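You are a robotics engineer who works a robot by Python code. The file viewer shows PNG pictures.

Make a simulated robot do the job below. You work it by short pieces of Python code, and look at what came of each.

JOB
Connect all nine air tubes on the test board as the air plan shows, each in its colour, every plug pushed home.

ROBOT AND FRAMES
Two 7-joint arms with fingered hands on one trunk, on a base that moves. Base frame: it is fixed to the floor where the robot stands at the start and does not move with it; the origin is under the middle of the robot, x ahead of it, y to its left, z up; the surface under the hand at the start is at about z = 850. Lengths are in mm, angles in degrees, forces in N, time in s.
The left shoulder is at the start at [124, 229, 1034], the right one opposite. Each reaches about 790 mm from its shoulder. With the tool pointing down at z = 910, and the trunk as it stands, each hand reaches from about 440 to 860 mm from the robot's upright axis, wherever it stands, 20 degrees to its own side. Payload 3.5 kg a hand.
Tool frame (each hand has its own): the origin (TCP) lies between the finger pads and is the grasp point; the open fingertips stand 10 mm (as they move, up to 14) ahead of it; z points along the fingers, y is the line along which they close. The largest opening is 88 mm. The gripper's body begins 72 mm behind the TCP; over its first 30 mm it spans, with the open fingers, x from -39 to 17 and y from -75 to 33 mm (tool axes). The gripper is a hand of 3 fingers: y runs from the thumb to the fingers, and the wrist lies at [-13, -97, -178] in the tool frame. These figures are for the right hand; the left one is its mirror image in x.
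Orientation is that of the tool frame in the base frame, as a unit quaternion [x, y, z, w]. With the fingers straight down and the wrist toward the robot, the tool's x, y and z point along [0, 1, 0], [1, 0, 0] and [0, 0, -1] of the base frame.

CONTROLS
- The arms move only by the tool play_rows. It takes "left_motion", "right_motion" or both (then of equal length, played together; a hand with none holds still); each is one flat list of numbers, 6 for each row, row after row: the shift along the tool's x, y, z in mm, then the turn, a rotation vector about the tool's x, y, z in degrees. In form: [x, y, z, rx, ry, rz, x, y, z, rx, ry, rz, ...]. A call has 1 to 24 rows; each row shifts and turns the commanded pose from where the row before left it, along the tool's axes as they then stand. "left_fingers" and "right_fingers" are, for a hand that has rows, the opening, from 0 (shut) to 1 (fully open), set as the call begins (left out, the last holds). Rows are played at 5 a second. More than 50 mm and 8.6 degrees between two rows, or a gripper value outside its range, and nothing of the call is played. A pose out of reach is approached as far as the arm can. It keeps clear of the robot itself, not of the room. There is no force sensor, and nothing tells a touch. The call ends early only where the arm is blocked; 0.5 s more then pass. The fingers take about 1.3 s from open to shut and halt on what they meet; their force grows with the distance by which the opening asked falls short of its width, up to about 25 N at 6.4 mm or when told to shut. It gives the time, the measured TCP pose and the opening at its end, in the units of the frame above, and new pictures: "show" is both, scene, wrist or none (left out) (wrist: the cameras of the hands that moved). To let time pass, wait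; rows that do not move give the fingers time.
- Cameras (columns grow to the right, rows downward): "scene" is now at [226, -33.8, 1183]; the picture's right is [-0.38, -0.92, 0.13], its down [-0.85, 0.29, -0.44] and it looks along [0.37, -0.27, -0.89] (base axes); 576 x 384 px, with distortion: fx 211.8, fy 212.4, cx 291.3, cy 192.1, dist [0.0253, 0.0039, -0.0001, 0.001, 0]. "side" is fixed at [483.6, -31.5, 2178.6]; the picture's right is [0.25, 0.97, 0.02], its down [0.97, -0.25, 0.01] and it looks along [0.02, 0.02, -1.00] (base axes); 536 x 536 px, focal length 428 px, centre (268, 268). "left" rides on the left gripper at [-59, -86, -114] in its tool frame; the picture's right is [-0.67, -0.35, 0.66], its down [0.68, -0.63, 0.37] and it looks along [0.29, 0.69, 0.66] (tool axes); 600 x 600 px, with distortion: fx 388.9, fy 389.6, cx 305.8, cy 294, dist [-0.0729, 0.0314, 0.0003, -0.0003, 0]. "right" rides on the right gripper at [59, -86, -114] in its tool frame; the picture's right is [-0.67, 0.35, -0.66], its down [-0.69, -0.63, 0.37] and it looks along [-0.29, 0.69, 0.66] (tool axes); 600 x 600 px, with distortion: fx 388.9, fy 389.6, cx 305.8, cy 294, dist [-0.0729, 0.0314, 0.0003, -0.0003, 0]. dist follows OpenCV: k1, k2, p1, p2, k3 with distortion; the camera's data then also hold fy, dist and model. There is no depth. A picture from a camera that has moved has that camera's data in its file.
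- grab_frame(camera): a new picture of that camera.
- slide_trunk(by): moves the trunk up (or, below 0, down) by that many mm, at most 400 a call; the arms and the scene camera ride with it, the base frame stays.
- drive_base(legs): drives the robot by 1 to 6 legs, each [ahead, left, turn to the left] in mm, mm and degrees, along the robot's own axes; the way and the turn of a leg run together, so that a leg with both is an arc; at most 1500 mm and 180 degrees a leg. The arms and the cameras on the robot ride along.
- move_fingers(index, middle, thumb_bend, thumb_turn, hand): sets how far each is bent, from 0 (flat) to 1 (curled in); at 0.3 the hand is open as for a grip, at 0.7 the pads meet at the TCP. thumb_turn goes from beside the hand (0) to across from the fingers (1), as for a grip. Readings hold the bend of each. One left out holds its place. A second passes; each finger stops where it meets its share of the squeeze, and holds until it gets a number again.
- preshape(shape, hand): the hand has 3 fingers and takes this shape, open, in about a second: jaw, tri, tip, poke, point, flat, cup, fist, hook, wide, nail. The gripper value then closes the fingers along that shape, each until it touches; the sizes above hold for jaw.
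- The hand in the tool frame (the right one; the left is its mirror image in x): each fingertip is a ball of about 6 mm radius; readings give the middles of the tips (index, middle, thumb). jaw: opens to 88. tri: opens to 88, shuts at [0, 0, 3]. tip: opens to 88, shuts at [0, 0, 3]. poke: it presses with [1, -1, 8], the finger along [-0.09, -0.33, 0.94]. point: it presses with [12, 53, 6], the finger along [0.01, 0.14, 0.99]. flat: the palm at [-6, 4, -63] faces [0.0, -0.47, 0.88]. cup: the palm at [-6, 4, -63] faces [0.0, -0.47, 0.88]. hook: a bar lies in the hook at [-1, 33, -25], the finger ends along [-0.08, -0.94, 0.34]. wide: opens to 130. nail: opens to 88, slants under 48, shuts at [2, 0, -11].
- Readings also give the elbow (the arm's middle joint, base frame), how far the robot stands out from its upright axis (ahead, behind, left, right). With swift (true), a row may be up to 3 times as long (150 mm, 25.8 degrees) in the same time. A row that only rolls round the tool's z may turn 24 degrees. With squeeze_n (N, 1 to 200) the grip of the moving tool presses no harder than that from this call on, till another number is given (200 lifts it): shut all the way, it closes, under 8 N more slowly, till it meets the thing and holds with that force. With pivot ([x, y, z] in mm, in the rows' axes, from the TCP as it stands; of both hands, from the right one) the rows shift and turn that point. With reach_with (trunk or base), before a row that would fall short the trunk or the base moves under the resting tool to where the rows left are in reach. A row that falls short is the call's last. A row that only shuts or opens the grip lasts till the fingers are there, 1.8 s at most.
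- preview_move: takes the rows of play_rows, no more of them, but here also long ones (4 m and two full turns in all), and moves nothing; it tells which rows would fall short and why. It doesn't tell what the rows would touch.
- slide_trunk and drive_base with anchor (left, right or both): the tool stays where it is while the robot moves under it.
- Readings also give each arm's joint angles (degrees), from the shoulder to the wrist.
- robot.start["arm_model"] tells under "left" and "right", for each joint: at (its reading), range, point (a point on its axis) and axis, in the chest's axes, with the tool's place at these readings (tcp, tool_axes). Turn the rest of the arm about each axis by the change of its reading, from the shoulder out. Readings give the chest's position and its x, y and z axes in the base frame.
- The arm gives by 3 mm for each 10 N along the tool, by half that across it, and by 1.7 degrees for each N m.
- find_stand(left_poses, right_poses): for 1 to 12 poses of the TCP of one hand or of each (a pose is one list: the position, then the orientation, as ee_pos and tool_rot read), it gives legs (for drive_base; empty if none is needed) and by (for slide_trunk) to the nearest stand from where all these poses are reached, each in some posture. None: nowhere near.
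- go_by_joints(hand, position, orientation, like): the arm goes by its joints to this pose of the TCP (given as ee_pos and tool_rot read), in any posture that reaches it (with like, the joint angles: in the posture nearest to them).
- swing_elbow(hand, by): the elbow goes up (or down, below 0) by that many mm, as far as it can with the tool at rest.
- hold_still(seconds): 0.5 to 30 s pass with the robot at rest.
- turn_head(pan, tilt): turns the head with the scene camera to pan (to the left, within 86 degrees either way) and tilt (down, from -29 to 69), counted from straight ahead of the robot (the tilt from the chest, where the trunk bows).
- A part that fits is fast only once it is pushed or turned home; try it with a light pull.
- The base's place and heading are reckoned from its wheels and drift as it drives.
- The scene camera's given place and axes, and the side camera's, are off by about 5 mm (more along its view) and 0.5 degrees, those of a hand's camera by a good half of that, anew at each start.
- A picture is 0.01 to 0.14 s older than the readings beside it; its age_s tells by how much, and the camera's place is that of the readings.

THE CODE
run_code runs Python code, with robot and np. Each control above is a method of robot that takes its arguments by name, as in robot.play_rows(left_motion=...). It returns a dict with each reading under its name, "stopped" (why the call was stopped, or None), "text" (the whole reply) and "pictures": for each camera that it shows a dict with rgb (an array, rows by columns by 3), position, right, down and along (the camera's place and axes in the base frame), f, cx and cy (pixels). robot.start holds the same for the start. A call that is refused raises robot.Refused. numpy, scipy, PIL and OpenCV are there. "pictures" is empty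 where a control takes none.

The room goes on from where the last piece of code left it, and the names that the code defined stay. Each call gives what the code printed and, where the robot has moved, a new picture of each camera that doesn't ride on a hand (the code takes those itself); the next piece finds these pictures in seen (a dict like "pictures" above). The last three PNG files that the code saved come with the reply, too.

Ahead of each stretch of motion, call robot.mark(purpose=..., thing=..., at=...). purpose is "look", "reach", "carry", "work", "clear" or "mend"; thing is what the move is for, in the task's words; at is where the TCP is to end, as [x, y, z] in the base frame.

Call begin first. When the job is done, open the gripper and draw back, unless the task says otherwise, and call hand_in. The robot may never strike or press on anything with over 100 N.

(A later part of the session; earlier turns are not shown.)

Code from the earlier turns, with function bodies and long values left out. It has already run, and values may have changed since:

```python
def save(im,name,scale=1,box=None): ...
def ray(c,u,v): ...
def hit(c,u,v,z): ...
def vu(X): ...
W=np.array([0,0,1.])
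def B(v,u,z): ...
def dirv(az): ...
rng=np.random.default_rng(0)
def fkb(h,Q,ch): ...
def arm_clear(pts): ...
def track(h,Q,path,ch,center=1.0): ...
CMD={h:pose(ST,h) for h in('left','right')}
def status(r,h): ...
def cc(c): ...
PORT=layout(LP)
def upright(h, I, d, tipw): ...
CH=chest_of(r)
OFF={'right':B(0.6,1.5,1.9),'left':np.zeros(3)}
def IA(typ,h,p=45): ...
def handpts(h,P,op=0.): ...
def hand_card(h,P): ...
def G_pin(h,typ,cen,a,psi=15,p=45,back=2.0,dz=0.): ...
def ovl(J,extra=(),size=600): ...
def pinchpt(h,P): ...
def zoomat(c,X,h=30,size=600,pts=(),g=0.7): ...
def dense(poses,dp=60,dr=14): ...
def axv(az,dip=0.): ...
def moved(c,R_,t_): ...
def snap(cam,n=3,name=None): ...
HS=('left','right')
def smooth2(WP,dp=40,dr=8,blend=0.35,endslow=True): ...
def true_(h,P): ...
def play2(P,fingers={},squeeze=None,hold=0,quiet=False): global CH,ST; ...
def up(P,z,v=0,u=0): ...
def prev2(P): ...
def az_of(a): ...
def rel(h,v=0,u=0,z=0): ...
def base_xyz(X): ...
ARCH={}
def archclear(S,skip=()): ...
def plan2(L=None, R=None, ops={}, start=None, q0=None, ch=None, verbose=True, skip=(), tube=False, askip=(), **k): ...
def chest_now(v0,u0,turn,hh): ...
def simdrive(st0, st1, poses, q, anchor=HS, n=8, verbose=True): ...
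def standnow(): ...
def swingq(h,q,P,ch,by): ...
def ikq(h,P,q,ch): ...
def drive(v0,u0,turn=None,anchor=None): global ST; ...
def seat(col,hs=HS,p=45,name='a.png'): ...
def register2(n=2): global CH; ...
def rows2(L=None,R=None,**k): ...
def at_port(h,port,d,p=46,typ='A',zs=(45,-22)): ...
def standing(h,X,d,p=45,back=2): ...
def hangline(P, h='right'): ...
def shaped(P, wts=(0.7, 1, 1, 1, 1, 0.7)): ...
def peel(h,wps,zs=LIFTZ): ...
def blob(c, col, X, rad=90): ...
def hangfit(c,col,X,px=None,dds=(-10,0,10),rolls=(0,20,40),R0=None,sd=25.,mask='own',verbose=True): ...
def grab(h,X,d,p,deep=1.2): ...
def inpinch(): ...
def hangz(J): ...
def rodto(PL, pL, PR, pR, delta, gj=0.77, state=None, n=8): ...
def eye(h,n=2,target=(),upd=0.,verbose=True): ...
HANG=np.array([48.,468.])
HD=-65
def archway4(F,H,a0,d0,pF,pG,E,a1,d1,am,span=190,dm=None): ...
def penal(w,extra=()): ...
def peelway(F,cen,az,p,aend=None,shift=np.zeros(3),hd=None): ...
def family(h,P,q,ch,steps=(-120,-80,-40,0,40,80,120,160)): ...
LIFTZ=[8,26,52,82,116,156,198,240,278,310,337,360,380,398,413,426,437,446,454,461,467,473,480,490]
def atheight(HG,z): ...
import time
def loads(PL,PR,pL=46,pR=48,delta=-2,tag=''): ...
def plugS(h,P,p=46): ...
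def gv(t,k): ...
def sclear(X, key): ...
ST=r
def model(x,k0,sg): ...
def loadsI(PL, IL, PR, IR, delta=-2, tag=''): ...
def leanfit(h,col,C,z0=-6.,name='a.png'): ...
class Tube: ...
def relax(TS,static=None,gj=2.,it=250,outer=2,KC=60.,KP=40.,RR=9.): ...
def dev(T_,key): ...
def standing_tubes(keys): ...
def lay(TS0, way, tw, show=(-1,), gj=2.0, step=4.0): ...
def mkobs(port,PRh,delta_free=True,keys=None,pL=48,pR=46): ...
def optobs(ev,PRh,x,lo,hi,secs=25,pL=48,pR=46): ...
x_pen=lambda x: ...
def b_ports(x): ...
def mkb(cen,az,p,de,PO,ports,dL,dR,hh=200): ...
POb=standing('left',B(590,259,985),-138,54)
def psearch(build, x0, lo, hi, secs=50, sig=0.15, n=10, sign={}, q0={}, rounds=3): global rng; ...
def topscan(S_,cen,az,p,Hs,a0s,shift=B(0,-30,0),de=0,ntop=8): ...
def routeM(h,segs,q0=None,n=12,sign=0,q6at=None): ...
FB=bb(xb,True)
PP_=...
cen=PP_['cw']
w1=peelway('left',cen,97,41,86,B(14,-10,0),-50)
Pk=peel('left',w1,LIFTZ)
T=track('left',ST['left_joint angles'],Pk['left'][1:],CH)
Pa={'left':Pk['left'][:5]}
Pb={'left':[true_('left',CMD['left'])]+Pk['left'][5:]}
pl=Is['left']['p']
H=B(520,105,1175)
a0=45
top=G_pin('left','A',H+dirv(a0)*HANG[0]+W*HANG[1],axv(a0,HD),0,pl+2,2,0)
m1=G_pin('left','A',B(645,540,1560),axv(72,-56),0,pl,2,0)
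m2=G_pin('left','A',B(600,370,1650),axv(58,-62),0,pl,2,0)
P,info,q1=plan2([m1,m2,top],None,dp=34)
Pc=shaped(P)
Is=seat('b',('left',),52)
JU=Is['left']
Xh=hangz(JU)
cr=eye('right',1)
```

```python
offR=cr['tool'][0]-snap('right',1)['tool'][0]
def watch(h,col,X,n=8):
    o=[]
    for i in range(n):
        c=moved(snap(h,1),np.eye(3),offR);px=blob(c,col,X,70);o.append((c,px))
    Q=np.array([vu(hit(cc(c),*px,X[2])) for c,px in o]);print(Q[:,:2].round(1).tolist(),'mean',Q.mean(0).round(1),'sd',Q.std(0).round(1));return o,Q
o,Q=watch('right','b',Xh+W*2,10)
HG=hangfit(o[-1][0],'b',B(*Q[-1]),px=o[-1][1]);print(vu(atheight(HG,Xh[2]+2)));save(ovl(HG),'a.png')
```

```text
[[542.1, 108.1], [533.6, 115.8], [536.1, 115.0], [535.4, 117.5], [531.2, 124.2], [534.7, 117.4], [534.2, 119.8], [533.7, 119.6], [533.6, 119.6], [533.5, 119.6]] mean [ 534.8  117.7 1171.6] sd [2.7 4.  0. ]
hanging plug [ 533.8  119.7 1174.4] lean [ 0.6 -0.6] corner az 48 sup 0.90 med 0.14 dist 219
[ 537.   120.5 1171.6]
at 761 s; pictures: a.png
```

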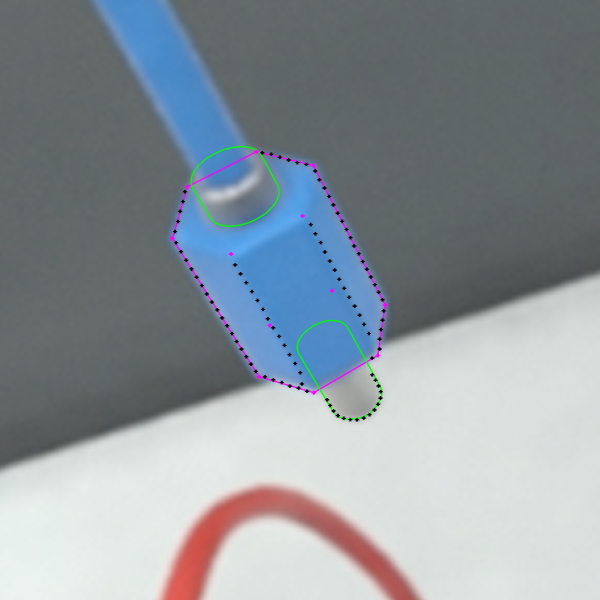

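```python
Is=seat('b',('left',),60,name=None);JU=Is['left'];Xh=hangz(JU);print(vu(Xh));zh=Xh[2]+2;X=atheight(HG,zh);print(vu(X))
OFF['right']=cr['off'].copy()
gr=standing('right',X,48,46);pre=(gr[0]-dirv(48)*32+W*6,gr[1])
P,info,_=plan2(None,[pre],dp=25);robot.mark(purpose='reach',thing='hanging plug of the blue tube',at=base_xyz(gr[0]))
if prev2(P):
    play2(P);cr=eye('right',2);HG=hangfit(cr,'b',X);X=atheight(HG,zh);print(vu(X));sc=snap('scene',3)
    px=blob(sc,'b',X,15);o1,r1=ray(cc(sc),*px);o2=np.array(cr['position']);r2=HG['cw']-o2;s=np.linalg.lstsq(np.c_[r1,-r2],o2-o1,rcond=None)[0];print('with the scene camera',vu(o2+r2*s[1]),'miss',np.linalg.norm(o1+r1*s[0]-o2-r2*s[1]).round(1))
    save(np.hstack([ovl(HG),cr['rgb']]),'a.png')
```

```text
left pads off their flats (deg) [  1. -13.] along [-1.  -1.1] pitch 64 sup 0.83
[ 538.1  114.9 1168.2]
[ 538.5  120.9 1170.2]
   right {'err': 0.0, 'mg': 31, 'ez': 1189, 'card': 262, 'self': 155, 'clear': ('thumb/plug1A', 243.1, 4), 'q': [84, 8, -47, 76, 59, -79, 121], 'arch': (73, '3A-GRIPA', 1), 'archend': 79}
   {'gap': (164, 3), 'rows': 4}
every row is in reach
right vu [ 514.7   93.7 1179.9] meas-cmd(vu) [-8.3 -4.3 10.3] rot [-0.1  0.1  0.2] w 27.3 q [ 84   9 -48  77  59 -79 123] elbow [ 123.7 -103.6 1197.8] t 767.5 stopped: None
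right fix by LIFTA true-cmd [-8.1 -2.4 10.8]
hanging plug [ 538.3  120.7 1171.6] lean [ 2.5 -1.6] corner az 52 sup 0.79 med 0.26 dist 177
[ 539.5  120.7 1170.2]
with the scene camera [ 534.9  120.7 1175.4] miss 2.8
at 774 s; pictures: scene, side, a.png
```

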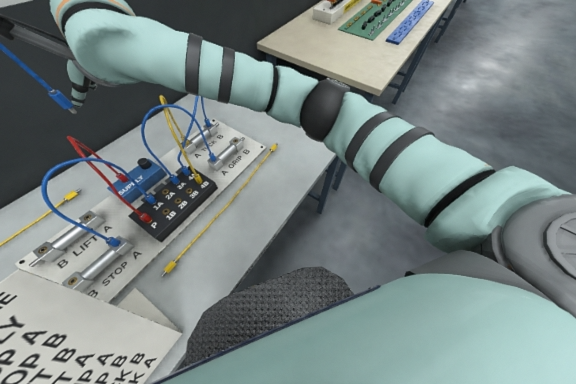

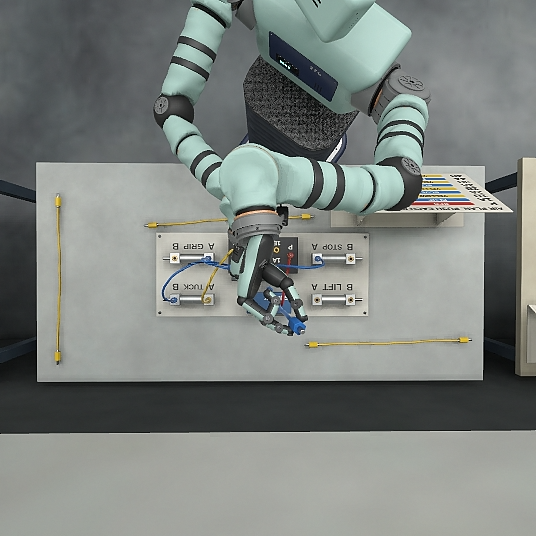

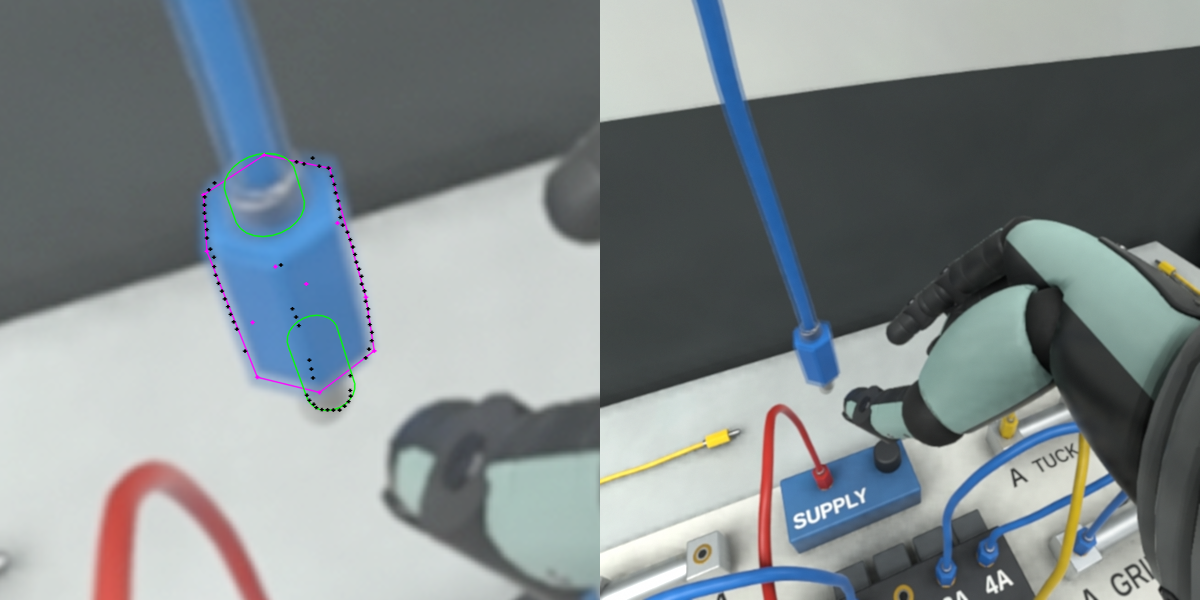

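```python
offR=cr['tool'][0]-snap('right',1)['tool'][0]
o,Q=watch('right','b',X,5);HG=hangfit(o[-1][0],'b',B(*Q[-1]),px=o[-1][1]);X=atheight(HG,zh);print(vu(X));save(ovl(HG),'a.png')
```

```text
[[539.4, 123.2], [537.9, 125.5], [538.3, 124.9], [538.2, 124.6], [538.4, 124.6]] mean [ 538.4  124.6 1170.2] sd [0.5 0.8 0. ]
hanging plug [ 538.8  124.4 1173. ] lean [ 0.9 -0.4] corner az 48 sup 0.91 med 0.12 dist 177
[ 541.3  124.4 1170.2]
at 781 s; pictures: a.png
```

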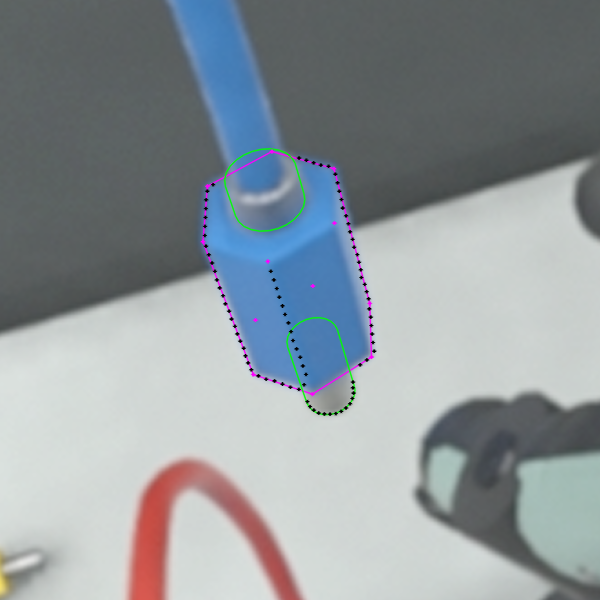

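```python
OFF['right']=cr['off'].copy()
print(grab('right',B(541,124.4,1171.2),48,46,-0.5))
Is.update(seat('b',('right',),46));inpinch()
```

```text
right vu [ 540.8  119.8 1174.6] meas-cmd(vu) [-6.5 -4.8 10.6] rot [-0.1  0.1  0.2] w 27.3 q [ 88   2 -49  67  57 -75 121] elbow [ 139.1  -69.3 1205.9] t 784.6 stopped: None
   tcp off aim [ 1.6 -2.4 -0.2]
right tips [[1.2, 9.1, 2.7], [0.1, -11.9, 1.8]] apart 21.0 w 9.6
True
right pads off their flats (deg) [-3.  8.] along [-2.1 -1.4] pitch 47 sup 0.89
left centre-pinch in tool [ 1.2  0.2 -0.8] along 0.7 yaw -4.1
right centre-pinch in tool [-1.7 -0.4 -0.1] along 1.2 yaw -1.4
at 786 s; pictures: scene, side, a.png
```

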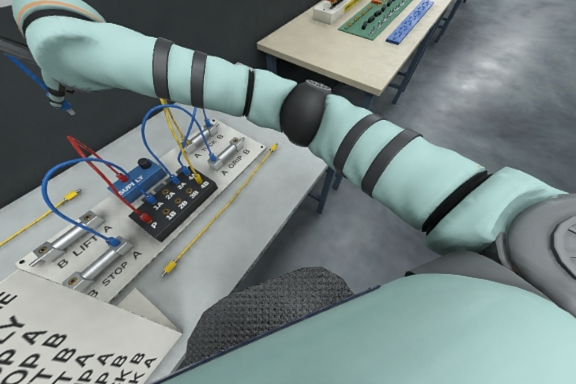

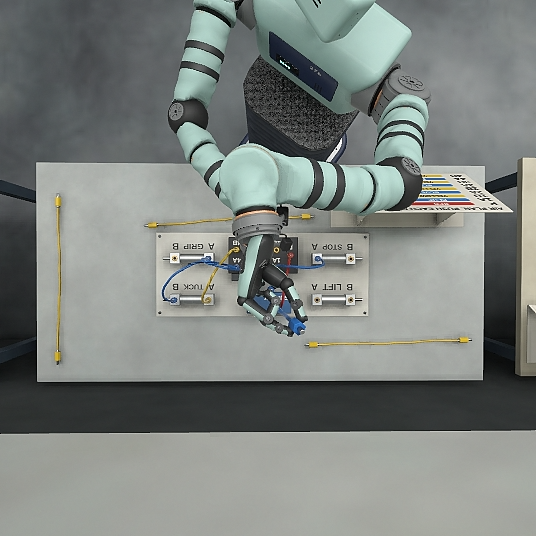

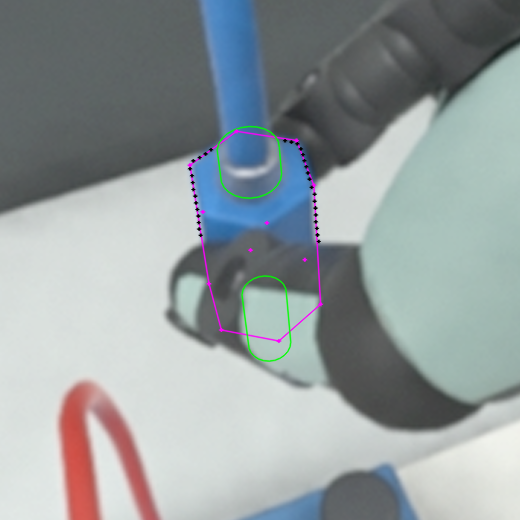

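```python
Is.update(seat('b',('left',),66));pl=Is['left']['p'];PT={'left':'LIFTB','right':'2A'}
S0=standnow();P0={h:true_(h,CMD[h]) for h in HS};q0={h:ST[h+'_joint angles'] for h in HS};H=pinchpt('right',P0['right']);print(S0,vu(H),vu(pinchpt('left',P0['left'])))
def mkarch(ports,PO,dL,dR,a0,d0,pl,pe=50,pG=46,delta=0):
    rp,lp=ports
    def b(x,parts=False):
        ev_,eu,ez,a1,dd,am,ub,tb,mv,mu,mz,md=x;SB=(-46,ub,tb,S0[3]);d1=a1-delta+dd
        w=archway4('left',H,a0,d0,(pl,pe),pG,B(ev_,eu,ez),a1,d1,am,span=200,dm=(d0+d1)/2)
        f={'left':[standing('left',B(mv,mu,mz),md,50),PO,standing('left',PORT[lp]+W*75,dL,48)]+at_port('left',lp,dL,48),'right':[standing('right',PORT[rp]+B(-35,0,200),dR)]+at_port('right',rp,dR)}
        if parts: return dict(SB=SB,w=w,f=f)
        return {'left':[(S0,[P0['left']]+w['left']),(SB,f['left'])],'right':[(S0,[P0['right']]+w['right']),(SB,f['right'])]},penal(w)-0.15*max(0,abs(am-(d0+d1)/2-delta)-15)
    return b
ba=mkarch(('2A','LIFTB'),POb,-120,14,45,48,pl)
lo=[380,-60,1180,35,-40,30,370,-42,480,220,1050,-140];hi=[540,220,1260,85,5,85,470,-15,620,360,1200,-95]
best=psearch(ba,[442,26,1190,58,-8,48,420,-30,510,260,1100,-108],lo,hi,secs=54,sig=0.18,q0=q0)
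```

```text
left pads off their flats (deg) [ 4. -6.] along [-1.3 -0.6] pitch 67 sup 0.82
(np.float64(-44.2), np.float64(244.9), np.float64(-36.22816226893939), 200.0) [ 540.5  124.2 1173.1] [ 553.2  138.5 1641.1]
1 tries; score 9 [450, 185, 1199, 71, -7, 49, 419, -36, 552, 238, 1085, -110] pen 40 (mg,ez,card,self,err,q2,q6,arch)
   left [5, 144, 37, 77, 30, 73, 25, 114, 29] [132, 46, -76, 63, 59, -114, 0] -> [67, 71, -107, 75, 32, 28, 103]
   right [23, 55, 63, 68, 30, 8, 49, 67, 71] [88, 2, -49, 67, 57, -75, 121] -> [50, 4, -47, 64, 8, -68, 141]
at 786 s; pictures: a.png
```

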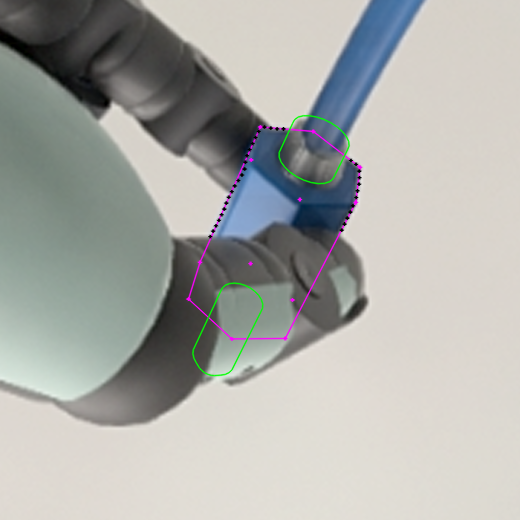

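```python
def showroute(b,x,h='left',every=2,q=None):
    w,_=b(x);q=np.array(q0[h] if q is None else q,float);last=None
    for st_,poses in w[h]:
        c2=chest_now(*st_)
        if last is not None: Q_=c2[1]@ch.T;poses=[(c2[0]+Q_@(last[0]-cp),Q_@last[1])]+poses
        cp,ch=c2;pp=dense(poses);T=track(h,q,pp,c2);q=T['Q'][0];last=poses[-1]
        for p_,q_ in list(zip(pp,T['hist'][1:,0]))[::every]: pts=fkb(h,q_[None],c2)[2];print('  ',vu(p_[0]).round(),q_.round().astype(int),'ez %.0f card %.0f'%(pts[0,3,2],arm_clear(pts)[0]))
        print()
showroute(ba,best[2])
```

```text
[ 552.  136. 1641.] [ 131   44  -75   60   57 -112   -1] ez 1462 card 208
   [ 600.  199. 1623.] [ 130   46  -67   47   66 -112    0] ez 1464 card 208
   [ 643.  268. 1582.] [ 130   50  -59   33   74 -113    0] ez 1465 card 207
   [ 665.  331. 1504.] [ 121   62  -48   37   90 -123   14] ez 1434 card 193
   [ 653.  370. 1421.] [ 104   78  -41   54  115 -130   36] ez 1377 card 167
   [ 625.  397. 1350.] [  83   95  -38   71  132 -114   45] ez 1338 card 151
   [ 569.  392. 1261.] [ 57 122 -49  95 155 -65  29] ez 1369 card 188
   [ 516.  375. 1202.] [ 95 131 -98 114 158 -43  22] ez 1327 card 155

   [ 514.  553. 1202.] [  99  131 -101  114  156  -44   25] ez 1319 card 157
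   [ 527.  448. 1164.] [  95  115 -101  118  136  -23   36] ez 1332 card 143
   [ 540.  344. 1126.] [  92   95 -100  113   88  -13   83] ez 1325 card 137
   [ 553.  240. 1089.] [ 83  74 -90 100  63 -18 111] ez 1282 card 108
   [ 579.  253. 1022.] [  97   58 -134   73   41   39  111] ez 1300 card 121
   [591. 319. 981.] [  86   65 -124   71   28   41  111] ez 1266 card 96
   [590. 377. 970.] [  80   78 -116   84   31   26  109] ez 1269 card 99
   [590. 377. 904.] [  67   71 -107   75   32   28  103] ez 1214 card 58
at 786 s; pictures: none, as the robot has not moved
```

```python
def mkarch(ports,PO,dL,dR,a0,d0,pl,pe=50,pG=46,delta=0):
    rp,lp=ports
    def b(x,parts=False):
        ev_,eu,ez,a1,dd,am,ub,tb,mv,mu,mz,md=x;SB=(-46,ub,tb,S0[3]);d1=a1-delta+dd
        w=archway4('left',H,a0,d0,(pl,pe),pG,B(ev_,eu,ez),a1,d1,am,span=200,dm=(d0+d1)/2)
        f={'left':[w['left'][-1],standing('left',B(mv,mu,mz),md,50),PO,standing('left',PORT[lp]+W*75,dL,48)]+at_port('left',lp,dL,48),'right':[w['right'][-1],standing('right',PORT[rp]+B(-35,0,200),dR)]+at_port('right',rp,dR)}
        if parts: return dict(SB=SB,w=w,f=f)
        L_=sum(np.linalg.norm(a[0]-b_[0]) for h in HS for a,b_ in zip([P0[h]]+w[h]+f[h][:2],w[h]+f[h][:3]))
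        return {'left':[(S0,[P0['left']]+w['left']),(SB,f['left'])],'right':[(S0,[up(P0['right'],0,-15,0)]+w['right']),(SB,f['right'])]},min(penal(w),40-0.03*(L_-1150))-0.15*max(0,abs(am-(d0+d1)/2-delta)-15)
    return b
ba=mkarch(('2A','LIFTB'),POb,-120,14,45,48,pl)
best=psearch(ba,[455,150,1195,66,-10,48,425,-32,545,260,1095,-110],lo,hi,secs=54,sig=0.15,q0=q0);showroute(ba,best[2])
```

```text
1 tries; score 15 [406, 118, 1181, 72, -18, 60, 466, -38, 547, 283, 1050, -96] pen 37 (mg,ez,card,self,err,q2,q6,arch)
   left [11, 133, 27, 75, 30, 73, 11, 119, 24] [132, 46, -76, 63, 59, -114, 0] -> [68, 68, -106, 75, 37, 24, 102]
   right [28, 60, 63, 75, 30, 11, 57, 67, 63] [88, 2, -49, 67, 57, -75, 121] -> [53, 5, -45, 58, 9, -60, 135]
   [ 552.  136. 1641.] [ 131   44  -75   60   57 -112   -1] ez 1462 card 208
   [ 592.  196. 1622.] [ 131   45  -67   47   65 -115    3] ez 1464 card 208
   [ 619.  265. 1578.] [ 129   51  -58   41   76 -124   12] ez 1461 card 206
   [ 616.  328. 1497.] [ 118   68  -51   58  106 -144   45] ez 1420 card 188
   [ 585.  360. 1393.] [ 104   92  -53   82  129 -128   64] ez 1369 card 170
   [ 540.  355. 1292.] [ 82 115 -54 105 134 -82  59] ez 1352 card 178
   [ 492.  326. 1216.] [ 80 128 -75 124 135 -41  48] ez 1354 card 188

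   [ 467.  518. 1185.] [ 87 130 -91 131 135 -25  41] ez 1339 card 142
   [ 468.  414. 1185.] [ 68 111 -64 132  85 -26 101] ez 1337 card 143
   [ 468.  310. 1185.] [ 73  87 -60 124  72 -47 124] ez 1292 card 115
   [ 521.  294. 1097.] [ 60  76 -59 115  52 -48 135] ez 1229 card 68
   [ 559.  279. 1037.] [ 58  70 -64  99  53 -29 114] ez 1199 card 46
   [ 581.  266. 1005.] [  94   55 -131   70   45   35  111] ez 1282 card 109
   [591. 319. 981.] [  87   62 -123   69   31   37  113] ez 1262 card 94
   [590. 377. 970.] [  81   75 -115   84   36   21  109] ez 1265 card 95
   [590. 377. 904.] [  68   68 -106   75   37   24  102] ez 1209 card 54
at 786 s; pictures: none, as the robot has not moved
```

```python
FA=ba([420,120,1190,70,-14,57,445,-35,547,283,1050,-100],True);w=FA['w']
P,info,q1=plan2(w['left'],w['right'],tube=True)
print([round(np.linalg.norm(pinchpt('left',a)-pinchpt('right',b))) for a,b in zip(P['left'],P['right'])][:8]);loads(w['left'][-1],w['right'][-1],pl,47,-3)
if prev2(P):
    robot.mark(purpose='carry',thing='blue tube for 2A - LIFT B',at=base_xyz(P['left'][-1][0]))
    play2(P,fingers={'left':0,'right':0},squeeze=25);print(ST['left_fingertips'],ST['right_fingertips'])
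    Is=seat('b',HS,54);inpinch()
```

```text
left {'err': 0.0, 'mg': 19, 'ez': 1333, 'card': 149, 'self': 114, 'clear': ('thumb/plugSTOPA', 258.6, 21), 'q': [92, 128, -94, 125, 143, -31, 34], 'arch': (105, '1A-STOPA', 21), 'archend': 105}
   right {'err': 0.0, 'mg': 26, 'ez': 1166, 'card': 215, 'self': 148, 'clear': ('thumb/plug1A', 238.9, 1), 'q': [76, 15, -44, 103, 67, -94, 128], 'arch': (61, 'P-SUP', 1), 'archend': 111}
   {'gap': (160, 1), 'rows': 21, 'tube': [(19, 37), (33, 36), (62, 48), (90, 85), (118, 86), (146, 87), (173, 88), (199, 90), (221, 92), (237, 94), (250, 97), (261, 99), (267, 102), (269, 106), (271, 109), (267, 112), (257, 114), (245, 117), (233, 121), (219, 124), (206, 128), (200, 125)]}
[468, 465, 460, 457, 455, 450, 441, 433]
 hinge [-20.8 -18. ] side [-5.   1.6] tw 3.9 ok apex [ 453.  201. 1379.] arch 121
every row is in reach
left vu [ 489.3  310.9 1191.6] meas-cmd(vu) [-0.4 -0.4 -1.5] rot [-0.3  0.2 -0.2] w 9.5 q [ 81 129 -85 126 150 -28  28] elbow [ 250.6  662.8 1345.7] t 791.8 stopped: None
right vu [ 417.   114.9 1192.8] meas-cmd(vu) [-10.   -5.5  10. ] rot [-0.   0.  -0.2] w 9.1 q [ 80  19 -49 104  69 -89 131] elbow [  90.4 -157.8 1190.3] t 791.8 stopped: None
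[[-1.2, 10.7, 4.2], [5.8, -0.8, -49.7], [-1.2, -9.6, 1.8]] [[1.2, 9.1, 2.7], [-7.7, -2.3, -48.3], [0.1, -11.9, 1.8]]
left pads off their flats (deg) [1. 1.] along [-0.8 -2.1] pitch 60 sup 0.80
right pads off their flats (deg) [-9.  6.] along [ 1.  -1.2] pitch 45 sup 0.79
left centre-pinch in tool [0.5 0.3 0.8] along 0.9 yaw 0.4
right centre-pinch in tool [-0.8 -0.8 -1.5] along -0.6 yaw 6.3
at 793 s; pictures: scene, side, a.png
```

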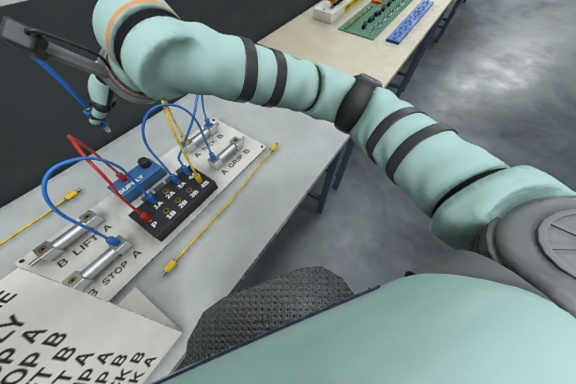

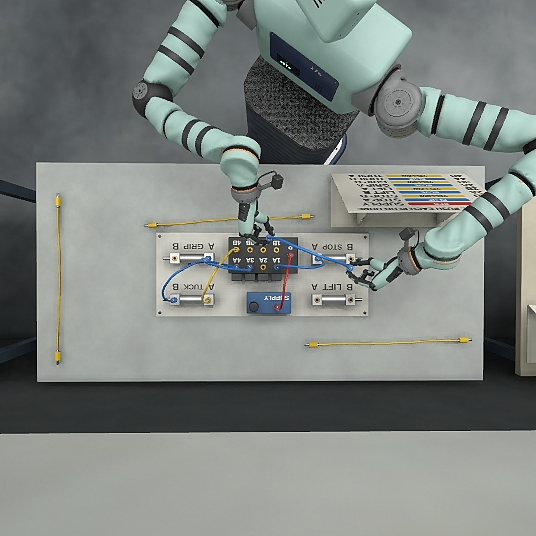

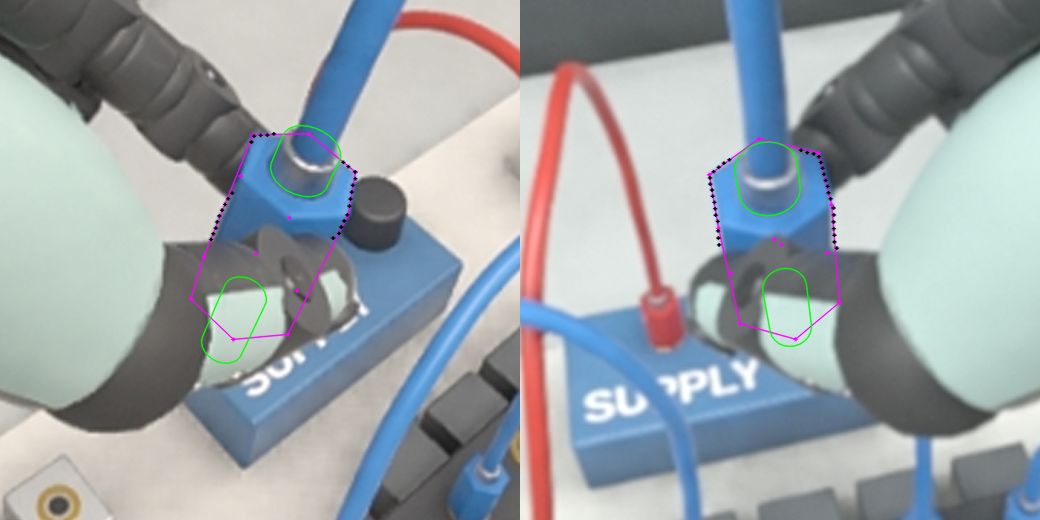

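```python
PRh=standing('right',PORT['2A']+W*31,14,45);ev0=mkobs('2A',PRh,pL=59,pR=45);SB=(-46,440,-34,200);chB=chest_now(*SB)
def ev(x,st,verbose=False):
    s,s2=ev0(x,st,verbose)
    if s2 is None: return s,s2
    Po=standing('left',B(*x[:3]),x[3],x[4]);T=track('left',[94,55,-131,70,45,35,111],[Po,Po],chB)
    if verbose: print('    q',T['Q'][0].round(),'card',T['card'][0].round(),T['err'][0].round(1))
    return s-0.3*max(0,45-T['card'][0])-0.4*max(0,20-T['mg'][0])-2*T['err'][0],s2
for x0 in([590,259,985,-138,58,-3],[620,230,970,-145,58,-3]):
    xo=optobs(ev,PRh,x0,[520,190,945,-170,48,-3],[660,350,1060,-115,64,-3],22,59,45)
```

```text
[ 603.  246.  980. -129.   57.   -3.] hinge [ -4.7 -21.7] side [-4.   2.2] tw 8.9 arch 22 view 0.93 dist 328 az -110 dip 38 verg 43 sight 70 hand 57 cost 12.1
    q [  84.   45. -123.   47.   29.   49.  120.] card 64.0 0.0
[ 622.  238. 1025. -130.   64.   -3.] hinge [ 12.5 -16.8] side [ 2.8 -0.3] tw 5.9 arch 23 view 0.98 dist 362 az -116 dip 41 verg 44 sight 61 hand 81 cost 9.2
    q [  82.   40. -123.   31.   23.   64.  127.] card 51.0 0.0
at 793 s; pictures: none, as the robot has not moved
```

```python
S0=standnow();P0={h:true_(h,CMD[h]) for h in HS};q0={h:ST[h+'_joint angles'] for h in HS}
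for x in([605,250,990,-134,58,-3],[605,250,990,-140,58,-3],[600,262,990,-136,58,-3],[590,270,995,-138,58,-3]):
    st=rodto(standing('left',B(*x[:3]),x[3],x[4]),59,PRh,45,-3,2.,n=12)['state'];ev0(np.array(x,float),st,True)
POb=standing('left',B(603,255,990),-136,58)
def b_down(x,parts=False):
    ub,tb,mv,mu,mz,md,dL=x;SB=(-46,ub,tb,S0[3]);dR=14
    f={'left':[P0['left'],standing('left',B(mv,mu,mz),md,54),POb,standing('left',PORT['LIFTB']+W*75,dL,58)]+at_port('left','LIFTB',dL,58),'right':[P0['right'],standing('right',PORT['2A']+B(-35,0,190),dR+8)]+at_port('right','2A',dR)}
    if parts: return SB,f
    return {h:[(S0,[P0[h],P0[h]]),(SB,f[h])] for h in HS},40
best=psearch(b_down,[420,-33,547,283,1070,-105,-122],[350,-42,490,220,1030,-135,-140],[470,-18,620,340,1170,-95,-105],secs=42,sig=0.2,q0=q0);showroute(b_down,best[2]);showroute(b_down,best[2],'right')
```

```text
[ 605.  250.  990. -134.   58.   -3.] hinge [ -1.2 -21.4] side [-3.  -0.3] tw 10.2 arch 22 view 0.93 dist 342 az -112 dip 38 verg 44 sight 69 hand 66 cost 12.5
[ 605.  250.  990. -140.   58.   -3.] hinge [ -1.5 -22. ] side [-3.2 -2.1] tw 11.6 arch 21 view 0.93 dist 346 az -115 dip 37 verg 46 sight 69 hand 66 cost 13.3
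[ 600.  262.  990. -136.   58.   -3.] hinge [  0.  -20.6] side [-3.3 -2.3] tw 12.5 arch 19 view 0.93 dist 351 az -111 dip 37 verg 44 sight 70 hand 66 cost 13.7
[ 590.  270.  995. -138.   58.   -3.] hinge [  1.1 -21.6] side [-3.3 -4. ] tw 14.6 arch 18 view 0.89 dist 358 az -109 dip 37 verg 43 sight 69 hand 71 cost 18.2
1 tries; score 22 [453, -33, 511, 329, 1084, -104, -125] pen 40 (mg,ez,card,self,err,q2,q6,arch)
   left [17, 124, 18, 139, 30, 59, 86, 140, 46] [81, 129, -85, 126, 150, -28, 28] -> [66, 57, -106, 56, 21, 48, 110]
   right [32, 53, 63, 74, 30, 17, 63, 67, 69] [80, 19, -49, 104, 69, -89, 131] -> [48, 9, -43, 66, 9, -66, 138]
   [ 489.  310. 1193.] [ 84 127 -87 125 147 -29  31] ez 1344 card 154

   [ 483.  544. 1193.] [ 90 127 -92 125 143 -30  34] ez 1336 card 150
   [ 486.  427. 1193.] [ 79 107 -74 125 101 -27  82] ez 1332 card 155
   [ 489.  310. 1193.] [ 83  83 -71 116  81 -38 109] ez 1307 card 128
   [ 512.  331. 1087.] [ 60  81 -65 116  47 -29 128] ez 1241 card 76
   [ 574.  281. 1024.] [  95   55 -129   72   45   37  111] ez 1290 card 114
   [600. 297. 986.] [  83   48 -122   48   23   56  118] ez 1222 card 64
   [590. 377. 973.] [  77   65 -113   69   25   44  112] ez 1235 card 74
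   [590. 377. 937.] [  70   62 -108   63   22   45  111] ez 1202 card 48

   [ 419.  118. 1194.] [ 79  19 -48 103  68 -88 129] ez 1190 card 290

   [ 423.  349. 1194.] [ 79  19 -48 103  68 -89 129] ez 1186 card 166
   [ 421.  234. 1194.] [ 72  31 -41 103  75 -82 114] ez 1175 card 212
   [ 419.  118. 1194.] [ 68  40 -34  94  84 -76  94] ez 1175 card 290
   [ 442.  112. 1125.] [ 63  34 -41  98  57 -84 126] ez 1138 card 203
   [ 465.  109. 1051.] [ 57  22 -43  90  38 -89 138] ez 1088 card 133
   [488. 109. 972.] [ 53  13 -43  76  21 -78 139] ez 1054 card 105
   [488. 109. 906.] [ 48   9 -43  66   9 -66 138] ez 1031 card 109
at 793 s; pictures: none, as the robot has not moved
```

```python
SB=(-46,448,-33,200);simdrive(S0,SB,P0,q0)
rows2([rel('left')],[rel('right')],fingers={'left':0,'right':0},squeeze=13,quiet=True)
drive(*SB[:3],anchor='both');print(register2());print(standnow())
C={h:eye(h,2,('2A','LIFTB'),upd=1.) for h in HS}
for h in HS: status(ST,h)
Is=seat('b',HS,54);inpinch();print(ST['left_fingertips'],ST['right_fingertips'])
```

```text
drive (mg,card,arch,clear,err) {'left': [19, 119, 105, 259, 0], 'right': [41, 215, 111, 260, 0]} leg 114
leg [-117.  166.    3.] now (array([-44.5, 447.1]), np.float64(-33.12816226893939)) None | time_s: 798.6
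drift [0.2 3.9] turn 0.36 11
True
(np.float64(-46.4), np.float64(447.7), np.float64(-32.7705768063305), 198.0)
left fix by 1B 2A 2B LIFTA LIFTB true-cmd [-0.2 -0.3  0.7]
right fix by 1B 2A 2B 3B STOPB LIFTA true-cmd [-7.7 -1.7 11.6]
left vu [ 488.7  311.9 1191.3] meas-cmd(vu) [-0.6 -1.6  0.3] rot [-0.  0. -0.] w 8.6 q [ 77  85 -63 118  83 -42 108] elbow [ 408.5  747.7 1293.5] t 798.6 stopped: None
right vu [ 420.5  116.3 1192.3] meas-cmd(vu) [-8.1 -2.4 10.8] rot [ 0. -0.  0.] w 11.2 q [ 69  42 -36  97  84 -75  98] elbow [  14.2  -30.8 1179.6] t 798.6 stopped: None
left pads off their flats (deg) [-7.  1.] along [-1.3 -2.6] pitch 58 sup 0.83
right pads off their flats (deg) [-9.  8.] along [-3.4 -1.7] pitch 45 sup 0.88
left centre-pinch in tool [0.8 0.2 1.5] along 1.5 yaw -5.0
right centre-pinch in tool [-1.4 -0.2 -0.1] along 1.0 yaw -3.6
[[0.8, 12.5, 3.4], [5.8, -0.8, -49.7], [-2.2, -11.1, 1.8]] [[2.9, 10.5, 2.8], [-7.7, -2.3, -48.3], [1.1, -12.3, 1.4]]
at 799 s; pictures: scene, side, a.png
```

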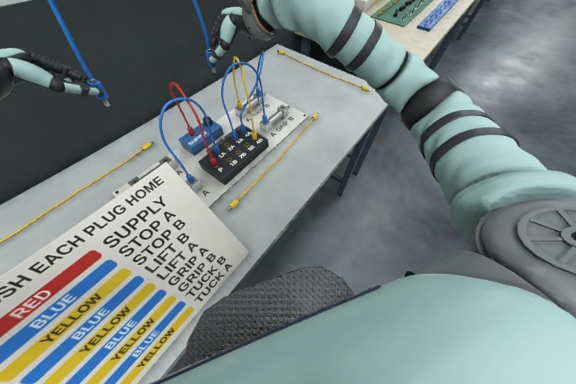

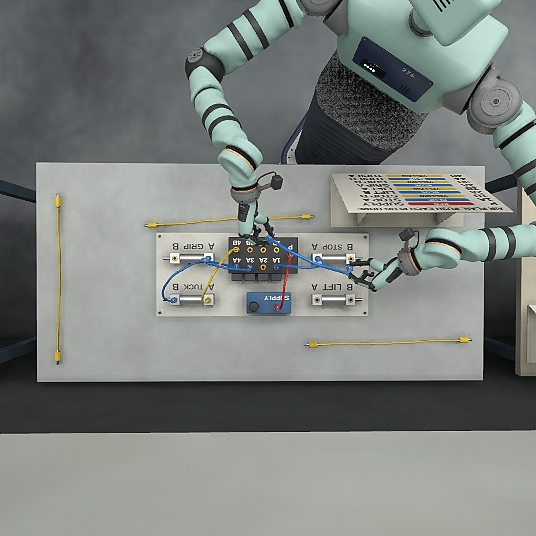

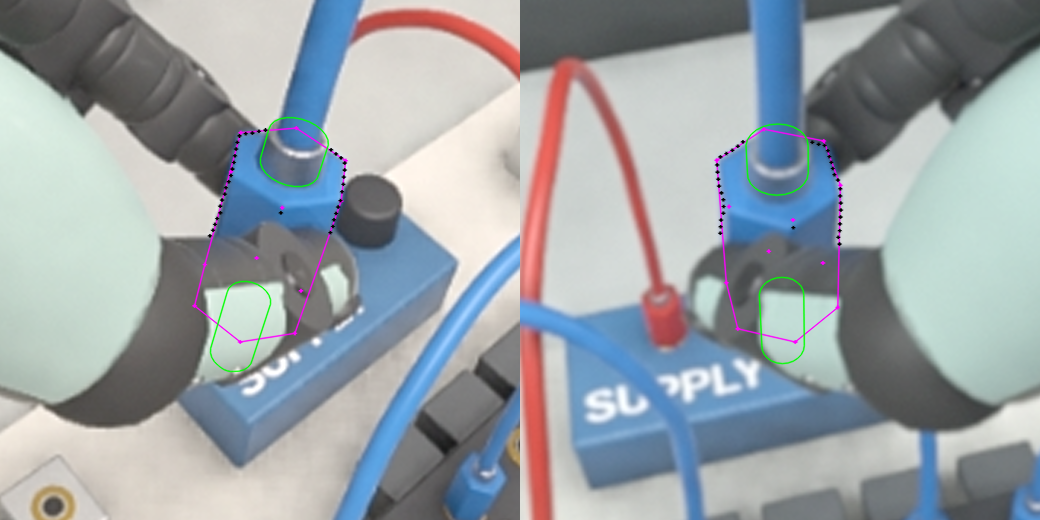

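```python
P0={h:true_(h,CMD[h]) for h in HS};q0={h:ST[h+'_joint angles'] for h in HS}
def optway(h,Pend,x,lo,hi,p=45,n=220,secs=25):
    way=lambda x:[standing(h,B(*x[:3]),x[3],p),standing(h,B(*x[4:7]),x[7],p),Pend]
    def sc_(x):
        pp=dense([P0[h]]+way(x),18,6);c=np.array([min(archclear(handpts(h,p_,0.1))[0],archclear(plugS(h,p_,p))[0],hand_card(h,p_)-15) for p_ in pp])
        return np.minimum(c[:-1],22).min()+0.3*np.minimum(c,25).mean()-0.03*sum(np.linalg.norm(a[0]-b[0]) for a,b in zip(pp,pp[1:])),c
    x=np.array(x,float);s,c=sc_(x);t0=time.time()
    while time.time()-t0<secs:
        y=np.clip(x+rng.normal(0,1,8)*[10,10,10,4,8,8,10,3]*rng.choice([0.4,1]),lo,hi);t,c2=sc_(y)
        if t>s: x,s,c=y,t,c2
    print(x.round(),round(s,1),c.round().astype(int).tolist());return way(x)
def tubeway(P,pL,pR,delta,keys=None,every=2):
    st=None;o=[]
    for a,b in list(zip(P['left'],P['right']))[::-every][::-1]:
        r_=rodto(a,pL,b,pR,delta,2.,state=st,n=3 if st else 12);st=r_['state'];c_=min((sclear(r_['X'][2:-2],k_),k_) for k_ in (keys or ARCH))
        print('  R',vu(b[0]).round(),'L',vu(a[0]).round(),'hinge',r_['hinge'].round(),'side',r_['side'].round(),'tw %.0f'%r_['tw'],round(c_[0]),c_[1],'' if r_['err']<.01 else 'BAD')
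Pq=upright('right',IA('A','right',45),14,PORT['2A']+W*12)
wr=optway('right',Pq,[450,108,1110,28,475,108,1005,16],[400,70,1070,10,420,85,965,8],[500,130,1150,50,500,125,1030,25],secs=20)
P,info,q1=plan2([standing('left',B(515,325,1095),-105,54),standing('left',B(570,285,1035),-124,57),POb],wr,dr=5,dp=28);tubeway(P,58,45,-3)
```

```text
[ 460.  112. 1072.   24.  447.  119.  965.   12.] 20.5 [96, 83, 71, 60, 50, 41, 34, 29, 28, 29, 31, 33, 35, 38, 40, 29, 22, 10]
   left {'err': 0.0, 'mg': 26, 'ez': 1116, 'card': -25, 'self': 199, 'clear': ('thumb/lift', 91.5, 14), 'q': [61, 34, -30, 32, 136, -73, 7], 'arch': (60, '1A-STOPA', 8), 'archend': 91}
   right {'err': 0.0, 'mg': 30, 'ez': 1013, 'card': 93, 'self': 98, 'clear': ('index/plug3A', 15.3, 14), 'q': [47, 7, -36, 73, 11, -75, 132], 'arch': (10, '3A-GRIPA', 14), 'archend': 10}
   {'gap': (171, 14), 'rows': 14}
  R [ 421.  117. 1193.] L [ 489.  313. 1192.] hinge [-12. -10.] side [-4. -0.] tw 4 154 1A-STOPA 
  R [ 429.  116. 1167.] L [ 495.  316. 1171.] hinge [ -9. -10.] side [-5. -1.] tw 7 136 1A-STOPA 
  R [ 440.  114. 1132.] L [ 503.  320. 1143.] hinge [ -6. -10.] side [-6. -1.] tw 9 104 1A-STOPA 
  R [ 451.  112. 1096.] L [ 512.  323. 1115.] hinge [ -3. -10.] side [-7. -2.] tw 12 75 1A-STOPA 
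  R [ 454.  113. 1047.] L [ 531.  316. 1082.] hinge [  0. -13.] side [-5. -1.] tw 13 46 1A-STOPA 
  R [448. 116. 995.] L [ 558.  296. 1052.] hinge [  4. -15.] side [-2. -1.] tw 11 38 1A-STOPA 
  R [462. 114. 957.] L [ 585.  274. 1020.] hinge [  3. -17.] side [-2. -1.] tw 11 29 1A-STOPA 
  R [488. 109. 940.] L [605. 256. 993.] hinge [ -2. -20.] side [-4. -2.] tw 12 22 1A-STOPA
at 799 s; pictures: none, as the robot has not moved
```

```python
def robust(h,P,q,target,verbose=False):
    o=[]
    for cen_ in(0.3,1.,2.5):
        Q=np.array(q,float)+np.array([[0]*7,[5,0,-8,0,6,0,-5],[-5,0,8,0,-6,0,5]]);T=track(h,Q,P,CH,cen_);st=np.abs(np.diff(T['hist'][1:],axis=0)).max((0,2))
        o.append(np.min([T['card']/1.5,T['mg'],45-0.5*np.abs(T['Q']-target)[:,[4,5,6]].max(1),55-st],0))
        if verbose: print('   ',cen_,T['Q'].round().astype(int).tolist(),T['card'].round(),T['mg'].round(),st.round())
    return float(np.min(o))+0.2*float(np.mean(o))
def lway(x): return [standing('left',B(*x[:3]),x[3],x[4]),standing('left',B(*x[5:8]),x[8],x[9]),POb]
tq=np.array([83,48,-122,48,23,56,118])
def lsc(x,verbose=False):
    P=smooth2({'left':[P0['left']]+lway(x),'right':[P0['right']]+wr},dr=5,dp=28);sp=[np.hypot(*(a[0]-b[0])[:2]) for a,b in zip(P['left'],P['right'])]
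    return robust('left',P['left'],q0['left'],tq,verbose)-0.1*max(0,max(sp)-250)-0.1*max(0,165-min(sp))-0.01*sum(np.linalg.norm(a[0]-b[0]) for a,b in zip(P['left'],P['left'][1:]))
x=np.array([500,330,1090,-104,50,530,330,1010,-120,56.]);s=lsc(x);t0=time.time()
while time.time()-t0<50:
    y=np.clip(x+rng.normal(0,1,10)*[15,15,15,6,4]*2*(rng.random(10)<0.4) if False else x+rng.normal(0,1,10)*np.tile([15,15,15,6,4],2)*(rng.random(10)<0.5),[460,260,1040,-140,44,480,240,985,-145,46],[580,370,1190,-90,66,600,370,1120,-100,66]);t=lsc(y)
    if t>s: x,s=y,t
print(x.round(),lsc(x,True));xl=x
```

```text
0.3 [[83, 39, -127, 33, 21, 66, 121], [83, 39, -127, 33, 21, 66, 121], [83, 39, -126, 33, 20, 66, 121]] [41. 45. 36.] [20. 20. 21.] [37. 34. 38.]
    1.0 [[81, 40, -119, 33, 13, 65, 124], [81, 40, -119, 33, 13, 65, 124], [82, 40, -120, 33, 14, 65, 123]] [38. 42. 34.] [26. 25. 24.] [37. 36. 43.]
    2.5 [[79, 41, -110, 33, 4, 63, 127], [79, 41, -110, 33, 4, 63, 127], [59, 30, -15, 32, 122, -78, 10]] [ 34.  37. -43.] [26. 26. 26.] [42. 36. 35.]
[ 472.  339. 1097. -121.   50.  488.  341. 1043. -110.   60.] -29.34209941548135
at 799 s; pictures: none, as the robot has not moved
```

```python
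def fkpath(h,Qs,n=12):
    Qs=np.array(Qs,float);s=np.r_[0,np.cumsum(np.abs(np.diff(Qs,axis=0)).max(1))];Q=np.array([np.interp(np.linspace(0,s[-1],n+1),s,Qs[:,j]) for j in range(7)]).T
    t,R,pts,_=fkb(h,Q,CH);return [(t[i],R[i]) for i in range(n+1)],Q,pts
def desc(h,P,p): a=P[1]@IA('A',h,p)['a'];f=P[1][:,2];return vu(P[0]).round().astype(int).tolist(),'d %.0f'%az_of(f),'lean',vu(a*57.3)[:2].round().tolist()
POb=standing('left',B(598,262,988),-134,58)
for qt0 in([83,48,-122,48,23,56,118],[95,45,-140,48,35,56,110]):
    qt=ikq('left',POb,qt0,CH);pp,Q,pts=fkpath('left',[q0['left'],qt],8);print(qt.round())
    for p_,q_,c_ in zip(pp,Q,arm_clear(pts)): print('  ',*desc('left',p_,58),q_.round().astype(int),round(c_))
    pp,Q,pts=fkpath('left',[q0['left'],qt],16);print(robust('left',pp,q0['left'],qt,True))
```

```text
[  84.   44. -123.   43.   21.   58.  120.]
   [487, 313, 1193] d -109 lean [3.0, 8.0] [ 77  85 -63 118  83 -42 108] 116
   [528, 290, 1173] d -108 lean [-0.0, 1.0] [ 78  80 -70 109  75 -29 110] 106
   [564, 272, 1146] d -106 lean [-2.0, -4.0] [ 79  75 -78  99  68 -17 111] 97
   [590, 261, 1115] d -106 lean [-2.0, -7.0] [ 80  70 -85  90  60  -4 113] 89
   [608, 254, 1084] d -108 lean [-1.0, -8.0] [ 81  65 -93  81  52   8 114] 82
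   [615, 252, 1054] d -111 lean [-0.0, -9.0] [  82   59 -100   71   44   21  116] 75
   [615, 253, 1028] d -117 lean [-0.0, -7.0] [  82   54 -108   62   37   33  117] 69
   [609, 257, 1006] d -125 lean [0.0, -4.0] [  83   49 -115   52   29   46  119] 63
   [600, 263, 991] d -134 lean [0.0, 0.0] [  84   44 -123   43   21   58  120] 58
    0.3 [[56, 37, -30, 43, 133, -68, 11], [56, 37, -30, 43, 133, -67, 11], [56, 37, -29, 43, 132, -68, 11]] [-40. -39. -40.] [26. 26. 26.] [19. 25. 19.]
    1.0 [[54, 34, -20, 42, 124, -72, 14], [54, 34, -20, 42, 124, -72, 14], [54, 34, -19, 42, 123, -72, 14]] [-42. -42. -42.] [26. 26. 26.] [19. 22. 18.]
    2.5 [[53, 29, -6, 42, 113, -78, 17], [53, 29, -7, 42, 113, -78, 17], [53, 29, -6, 42, 113, -78, 17]] [-44. -44. -44.] [26. 26. 26.] [17. 18. 16.]
-34.89041059900215
[  88.   41. -138.   43.   36.   63.  114.]
   [487, 313, 1193] d -109 lean [3.0, 8.0] [ 77  85 -63 118  83 -42 108] 116
   [523, 288, 1162] d -110 lean [-3.0, 2.0] [ 78  79 -72 109  77 -29 109] 106
   [554, 270, 1124] d -109 lean [-6.0, -2.0] [ 80  74 -82  99  71 -16 110] 97
   [579, 260, 1085] d -109 lean [-6.0, -5.0] [ 81  68 -91  90  65  -3 110] 90
   [596, 256, 1049] d -110 lean [-6.0, -6.0] [  83   63 -101   81   60   11  111] 83
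   [606, 257, 1020] d -113 lean [-5.0, -6.0] [  84   57 -110   71   54   24  112] 77
   [610, 259, 1000] d -118 lean [-3.0, -5.0] [  85   52 -119   62   48   37  113] 73
   [607, 262, 990] d -125 lean [-2.0, -3.0] [  87   46 -129   52   42   50  113] 69
   [600, 263, 991] d -134 lean [0.0, 0.0] [  88   41 -138   43   36   63  114] 66
    0.3 [[56, 37, -30, 43, 133, -68, 11], [56, 37, -30, 43, 133, -67, 11], [56, 37, -29, 43, 132, -68, 11]] [-41. -41. -42.] [26. 26. 26.] [16. 20. 16.]
    1.0 [[54, 34, -20, 42, 124, -72, 14], [54, 34, -20, 43, 124, -72, 14], [54, 34, -19, 42, 123, -72, 14]] [-42. -42. -42.] [26. 26. 26.] [16. 18. 15.]
    2.5 [[53, 29, -7, 42, 113, -78, 17], [53, 29, -7, 42, 113, -78, 17], [53, 29, -7, 42, 113, -78, 17]] [-44. -44. -44.] [26. 26. 26.] [14. 15. 14.]
-34.918111158944825
at 799 s; pictures: none, as the robot has not moved
```

```python
family('left',P0['left'],q0['left'],CH,(0,30,60,90,120))
tq=np.array([84,44,-123,43,21,58,120])
for by in(40,70,100):
    qs=swingq('left',q0['left'],P0['left'],CH,by);print('by',by,qs.round())
    for wl in([standing('left',B(515,320,1095),-107,54),standing('left',B(560,290,1035),-122,57),POb],[standing('left',B(500,330,1090),-106,52),standing('left',B(520,330,1015),-118,57),POb]):
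        P=smooth2({'left':[P0['left']]+wl,'right':[P0['right']]+wr},dr=5,dp=28);print(robust('left',P['left'],qs,tq,True))
```

```text
0 [ 77  85 -63 118  83 -42 108] elbow z 1291 card 116
    30 [ 91  87 -81 118  81 -34 110] elbow z 1321 card 139
    60 [105  87 -98 118  77 -28 112] elbow z 1348 card 158
    90 [ 121   85 -118  118   71  -20  118] elbow z 1380 card 160
    120 [ 133   81 -134  117   59  -12  130] elbow z 1410 card 160
by 40 [ 96.  87. -87. 118.  80. -32. 110.]
    0.3 [[86, 43, -129, 43, 27, 60, 118], [85, 43, -126, 43, 25, 59, 119], [86, 43, -130, 43, 29, 60, 117]] [62. 60. 63.] [18. 20. 16.] [19. 16. 24.]
    1.0 [[84, 44, -122, 43, 20, 58, 121], [84, 44, -122, 43, 20, 58, 121], [84, 44, -121, 43, 19, 58, 121]] [58. 57. 57.] [20. 21. 22.] [26. 23. 23.]
    2.5 [[54, 34, -20, 43, 124, -72, 14], [54, 34, -20, 43, 124, -72, 14], [54, 34, -20, 43, 124, -72, 14]] [-42. -42. -42.] [26. 26. 26.] [30. 31. 30.]
-27.02930347698379
    0.3 [[83, 45, -120, 43, 18, 57, 122], [82, 45, -117, 43, 16, 57, 123], [84, 44, -122, 43, 20, 58, 121]] [56. 55. 57.] [24. 24. 24.] [17. 17. 18.]
    1.0 [[83, 45, -118, 43, 17, 57, 123], [83, 45, -118, 43, 16, 57, 123], [83, 45, -119, 43, 17, 57, 122]] [55. 55. 56.] [24. 24. 24.] [23. 21. 26.]
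    2.5 [[80, 46, -111, 43, 9, 56, 126], [80, 46, -111, 43, 9, 56, 126], [80, 46, -111, 43, 9, 56, 126]] [50. 50. 50.] [25. 24. 25.] [30. 30. 32.]
27.584925858316865
by 70 [ 112.   86. -106.  118.   75.  -25.  114.]
    0.3 [[84, 44, -122, 43, 20, 58, 121], [83, 45, -121, 43, 19, 58, 122], [84, 44, -123, 43, 22, 58, 120]] [58. 57. 58.] [25. 26. 24.] [16. 16. 16.]
    1.0 [[83, 45, -121, 43, 19, 58, 122], [83, 45, -120, 43, 19, 57, 122], [84, 44, -121, 43, 19, 58, 121]] [57. 57. 57.] [23. 23. 22.] [19. 18. 20.]
    2.5 [[54, 34, -20, 43, 124, -72, 14], [54, 34, -20, 43, 124, -72, 14], [54, 34, -20, 43, 124, -72, 14]] [-42. -42. -42.] [26. 26. 26.] [30. 30. 30.]
-26.517464259400953
    0.3 [[81, 46, -113, 43, 11, 56, 125], [81, 46, -111, 43, 9, 56, 126], [81, 46, -114, 43, 12, 56, 125]] [51. 50. 52.] [24. 24. 24.] [17. 17. 17.]
    1.0 [[82, 45, -116, 43, 15, 57, 124], [82, 45, -116, 43, 14, 57, 124], [82, 45, -117, 43, 15, 57, 123]] [54. 54. 54.] [24. 24. 24.] [18. 17. 18.]
    2.5 [[80, 46, -111, 43, 9, 56, 126], [80, 46, -111, 43, 9, 56, 126], [80, 46, -111, 43, 9, 56, 126]] [50. 50. 50.] [24. 24. 24.] [29. 29. 30.]
29.176202239780423
by 100 [ 125.   84. -123.  118.   69.  -17.  120.]
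    0.3 [[83, 45, -118, 43, 16, 57, 123], [82, 45, -117, 43, 15, 57, 123], [83, 45, -118, 43, 16, 57, 123]] [55. 55. 55.] [26. 23. 26.] [16. 16. 16.]
    1.0 [[83, 45, -120, 43, 18, 57, 122], [83, 45, -119, 43, 18, 57, 122], [83, 45, -120, 43, 18, 57, 122]] [56. 56. 56.] [24. 24. 24.] [16. 16. 16.]
    2.5 [[54, 34, -20, 43, 124, -72, 14], [54, 34, -20, 43, 124, -72, 14], [54, 34, -20, 42, 124, -72, 14]] [-42. -42. -42.] [26. 26. 26.] [30. 31. 30.]
-26.423469795587984
    0.3 [[80, 46, -109, 43, 6, 55, 127], [79, 46, -108, 43, 6, 55, 127], [80, 46, -109, 43, 7, 55, 127]] [48. 48. 49.] [24. 23. 24.] [17. 17. 17.]
    1.0 [[82, 45, -115, 43, 14, 56, 124], [82, 45, -115, 43, 13, 56, 124], [82, 45, -115, 43, 14, 56, 124]] [53. 53. 53.] [24. 24. 24.] [17. 17. 17.]
    2.5 [[80, 46, -111, 43, 9, 56, 126], [80, 46, -111, 43, 9, 56, 126], [80, 46, -111, 43, 9, 56, 126]] [50. 50. 50.] [24. 24. 24.] [29. 29. 29.]
28.285410311050114
at 799 s; pictures: none, as the robot has not moved
```

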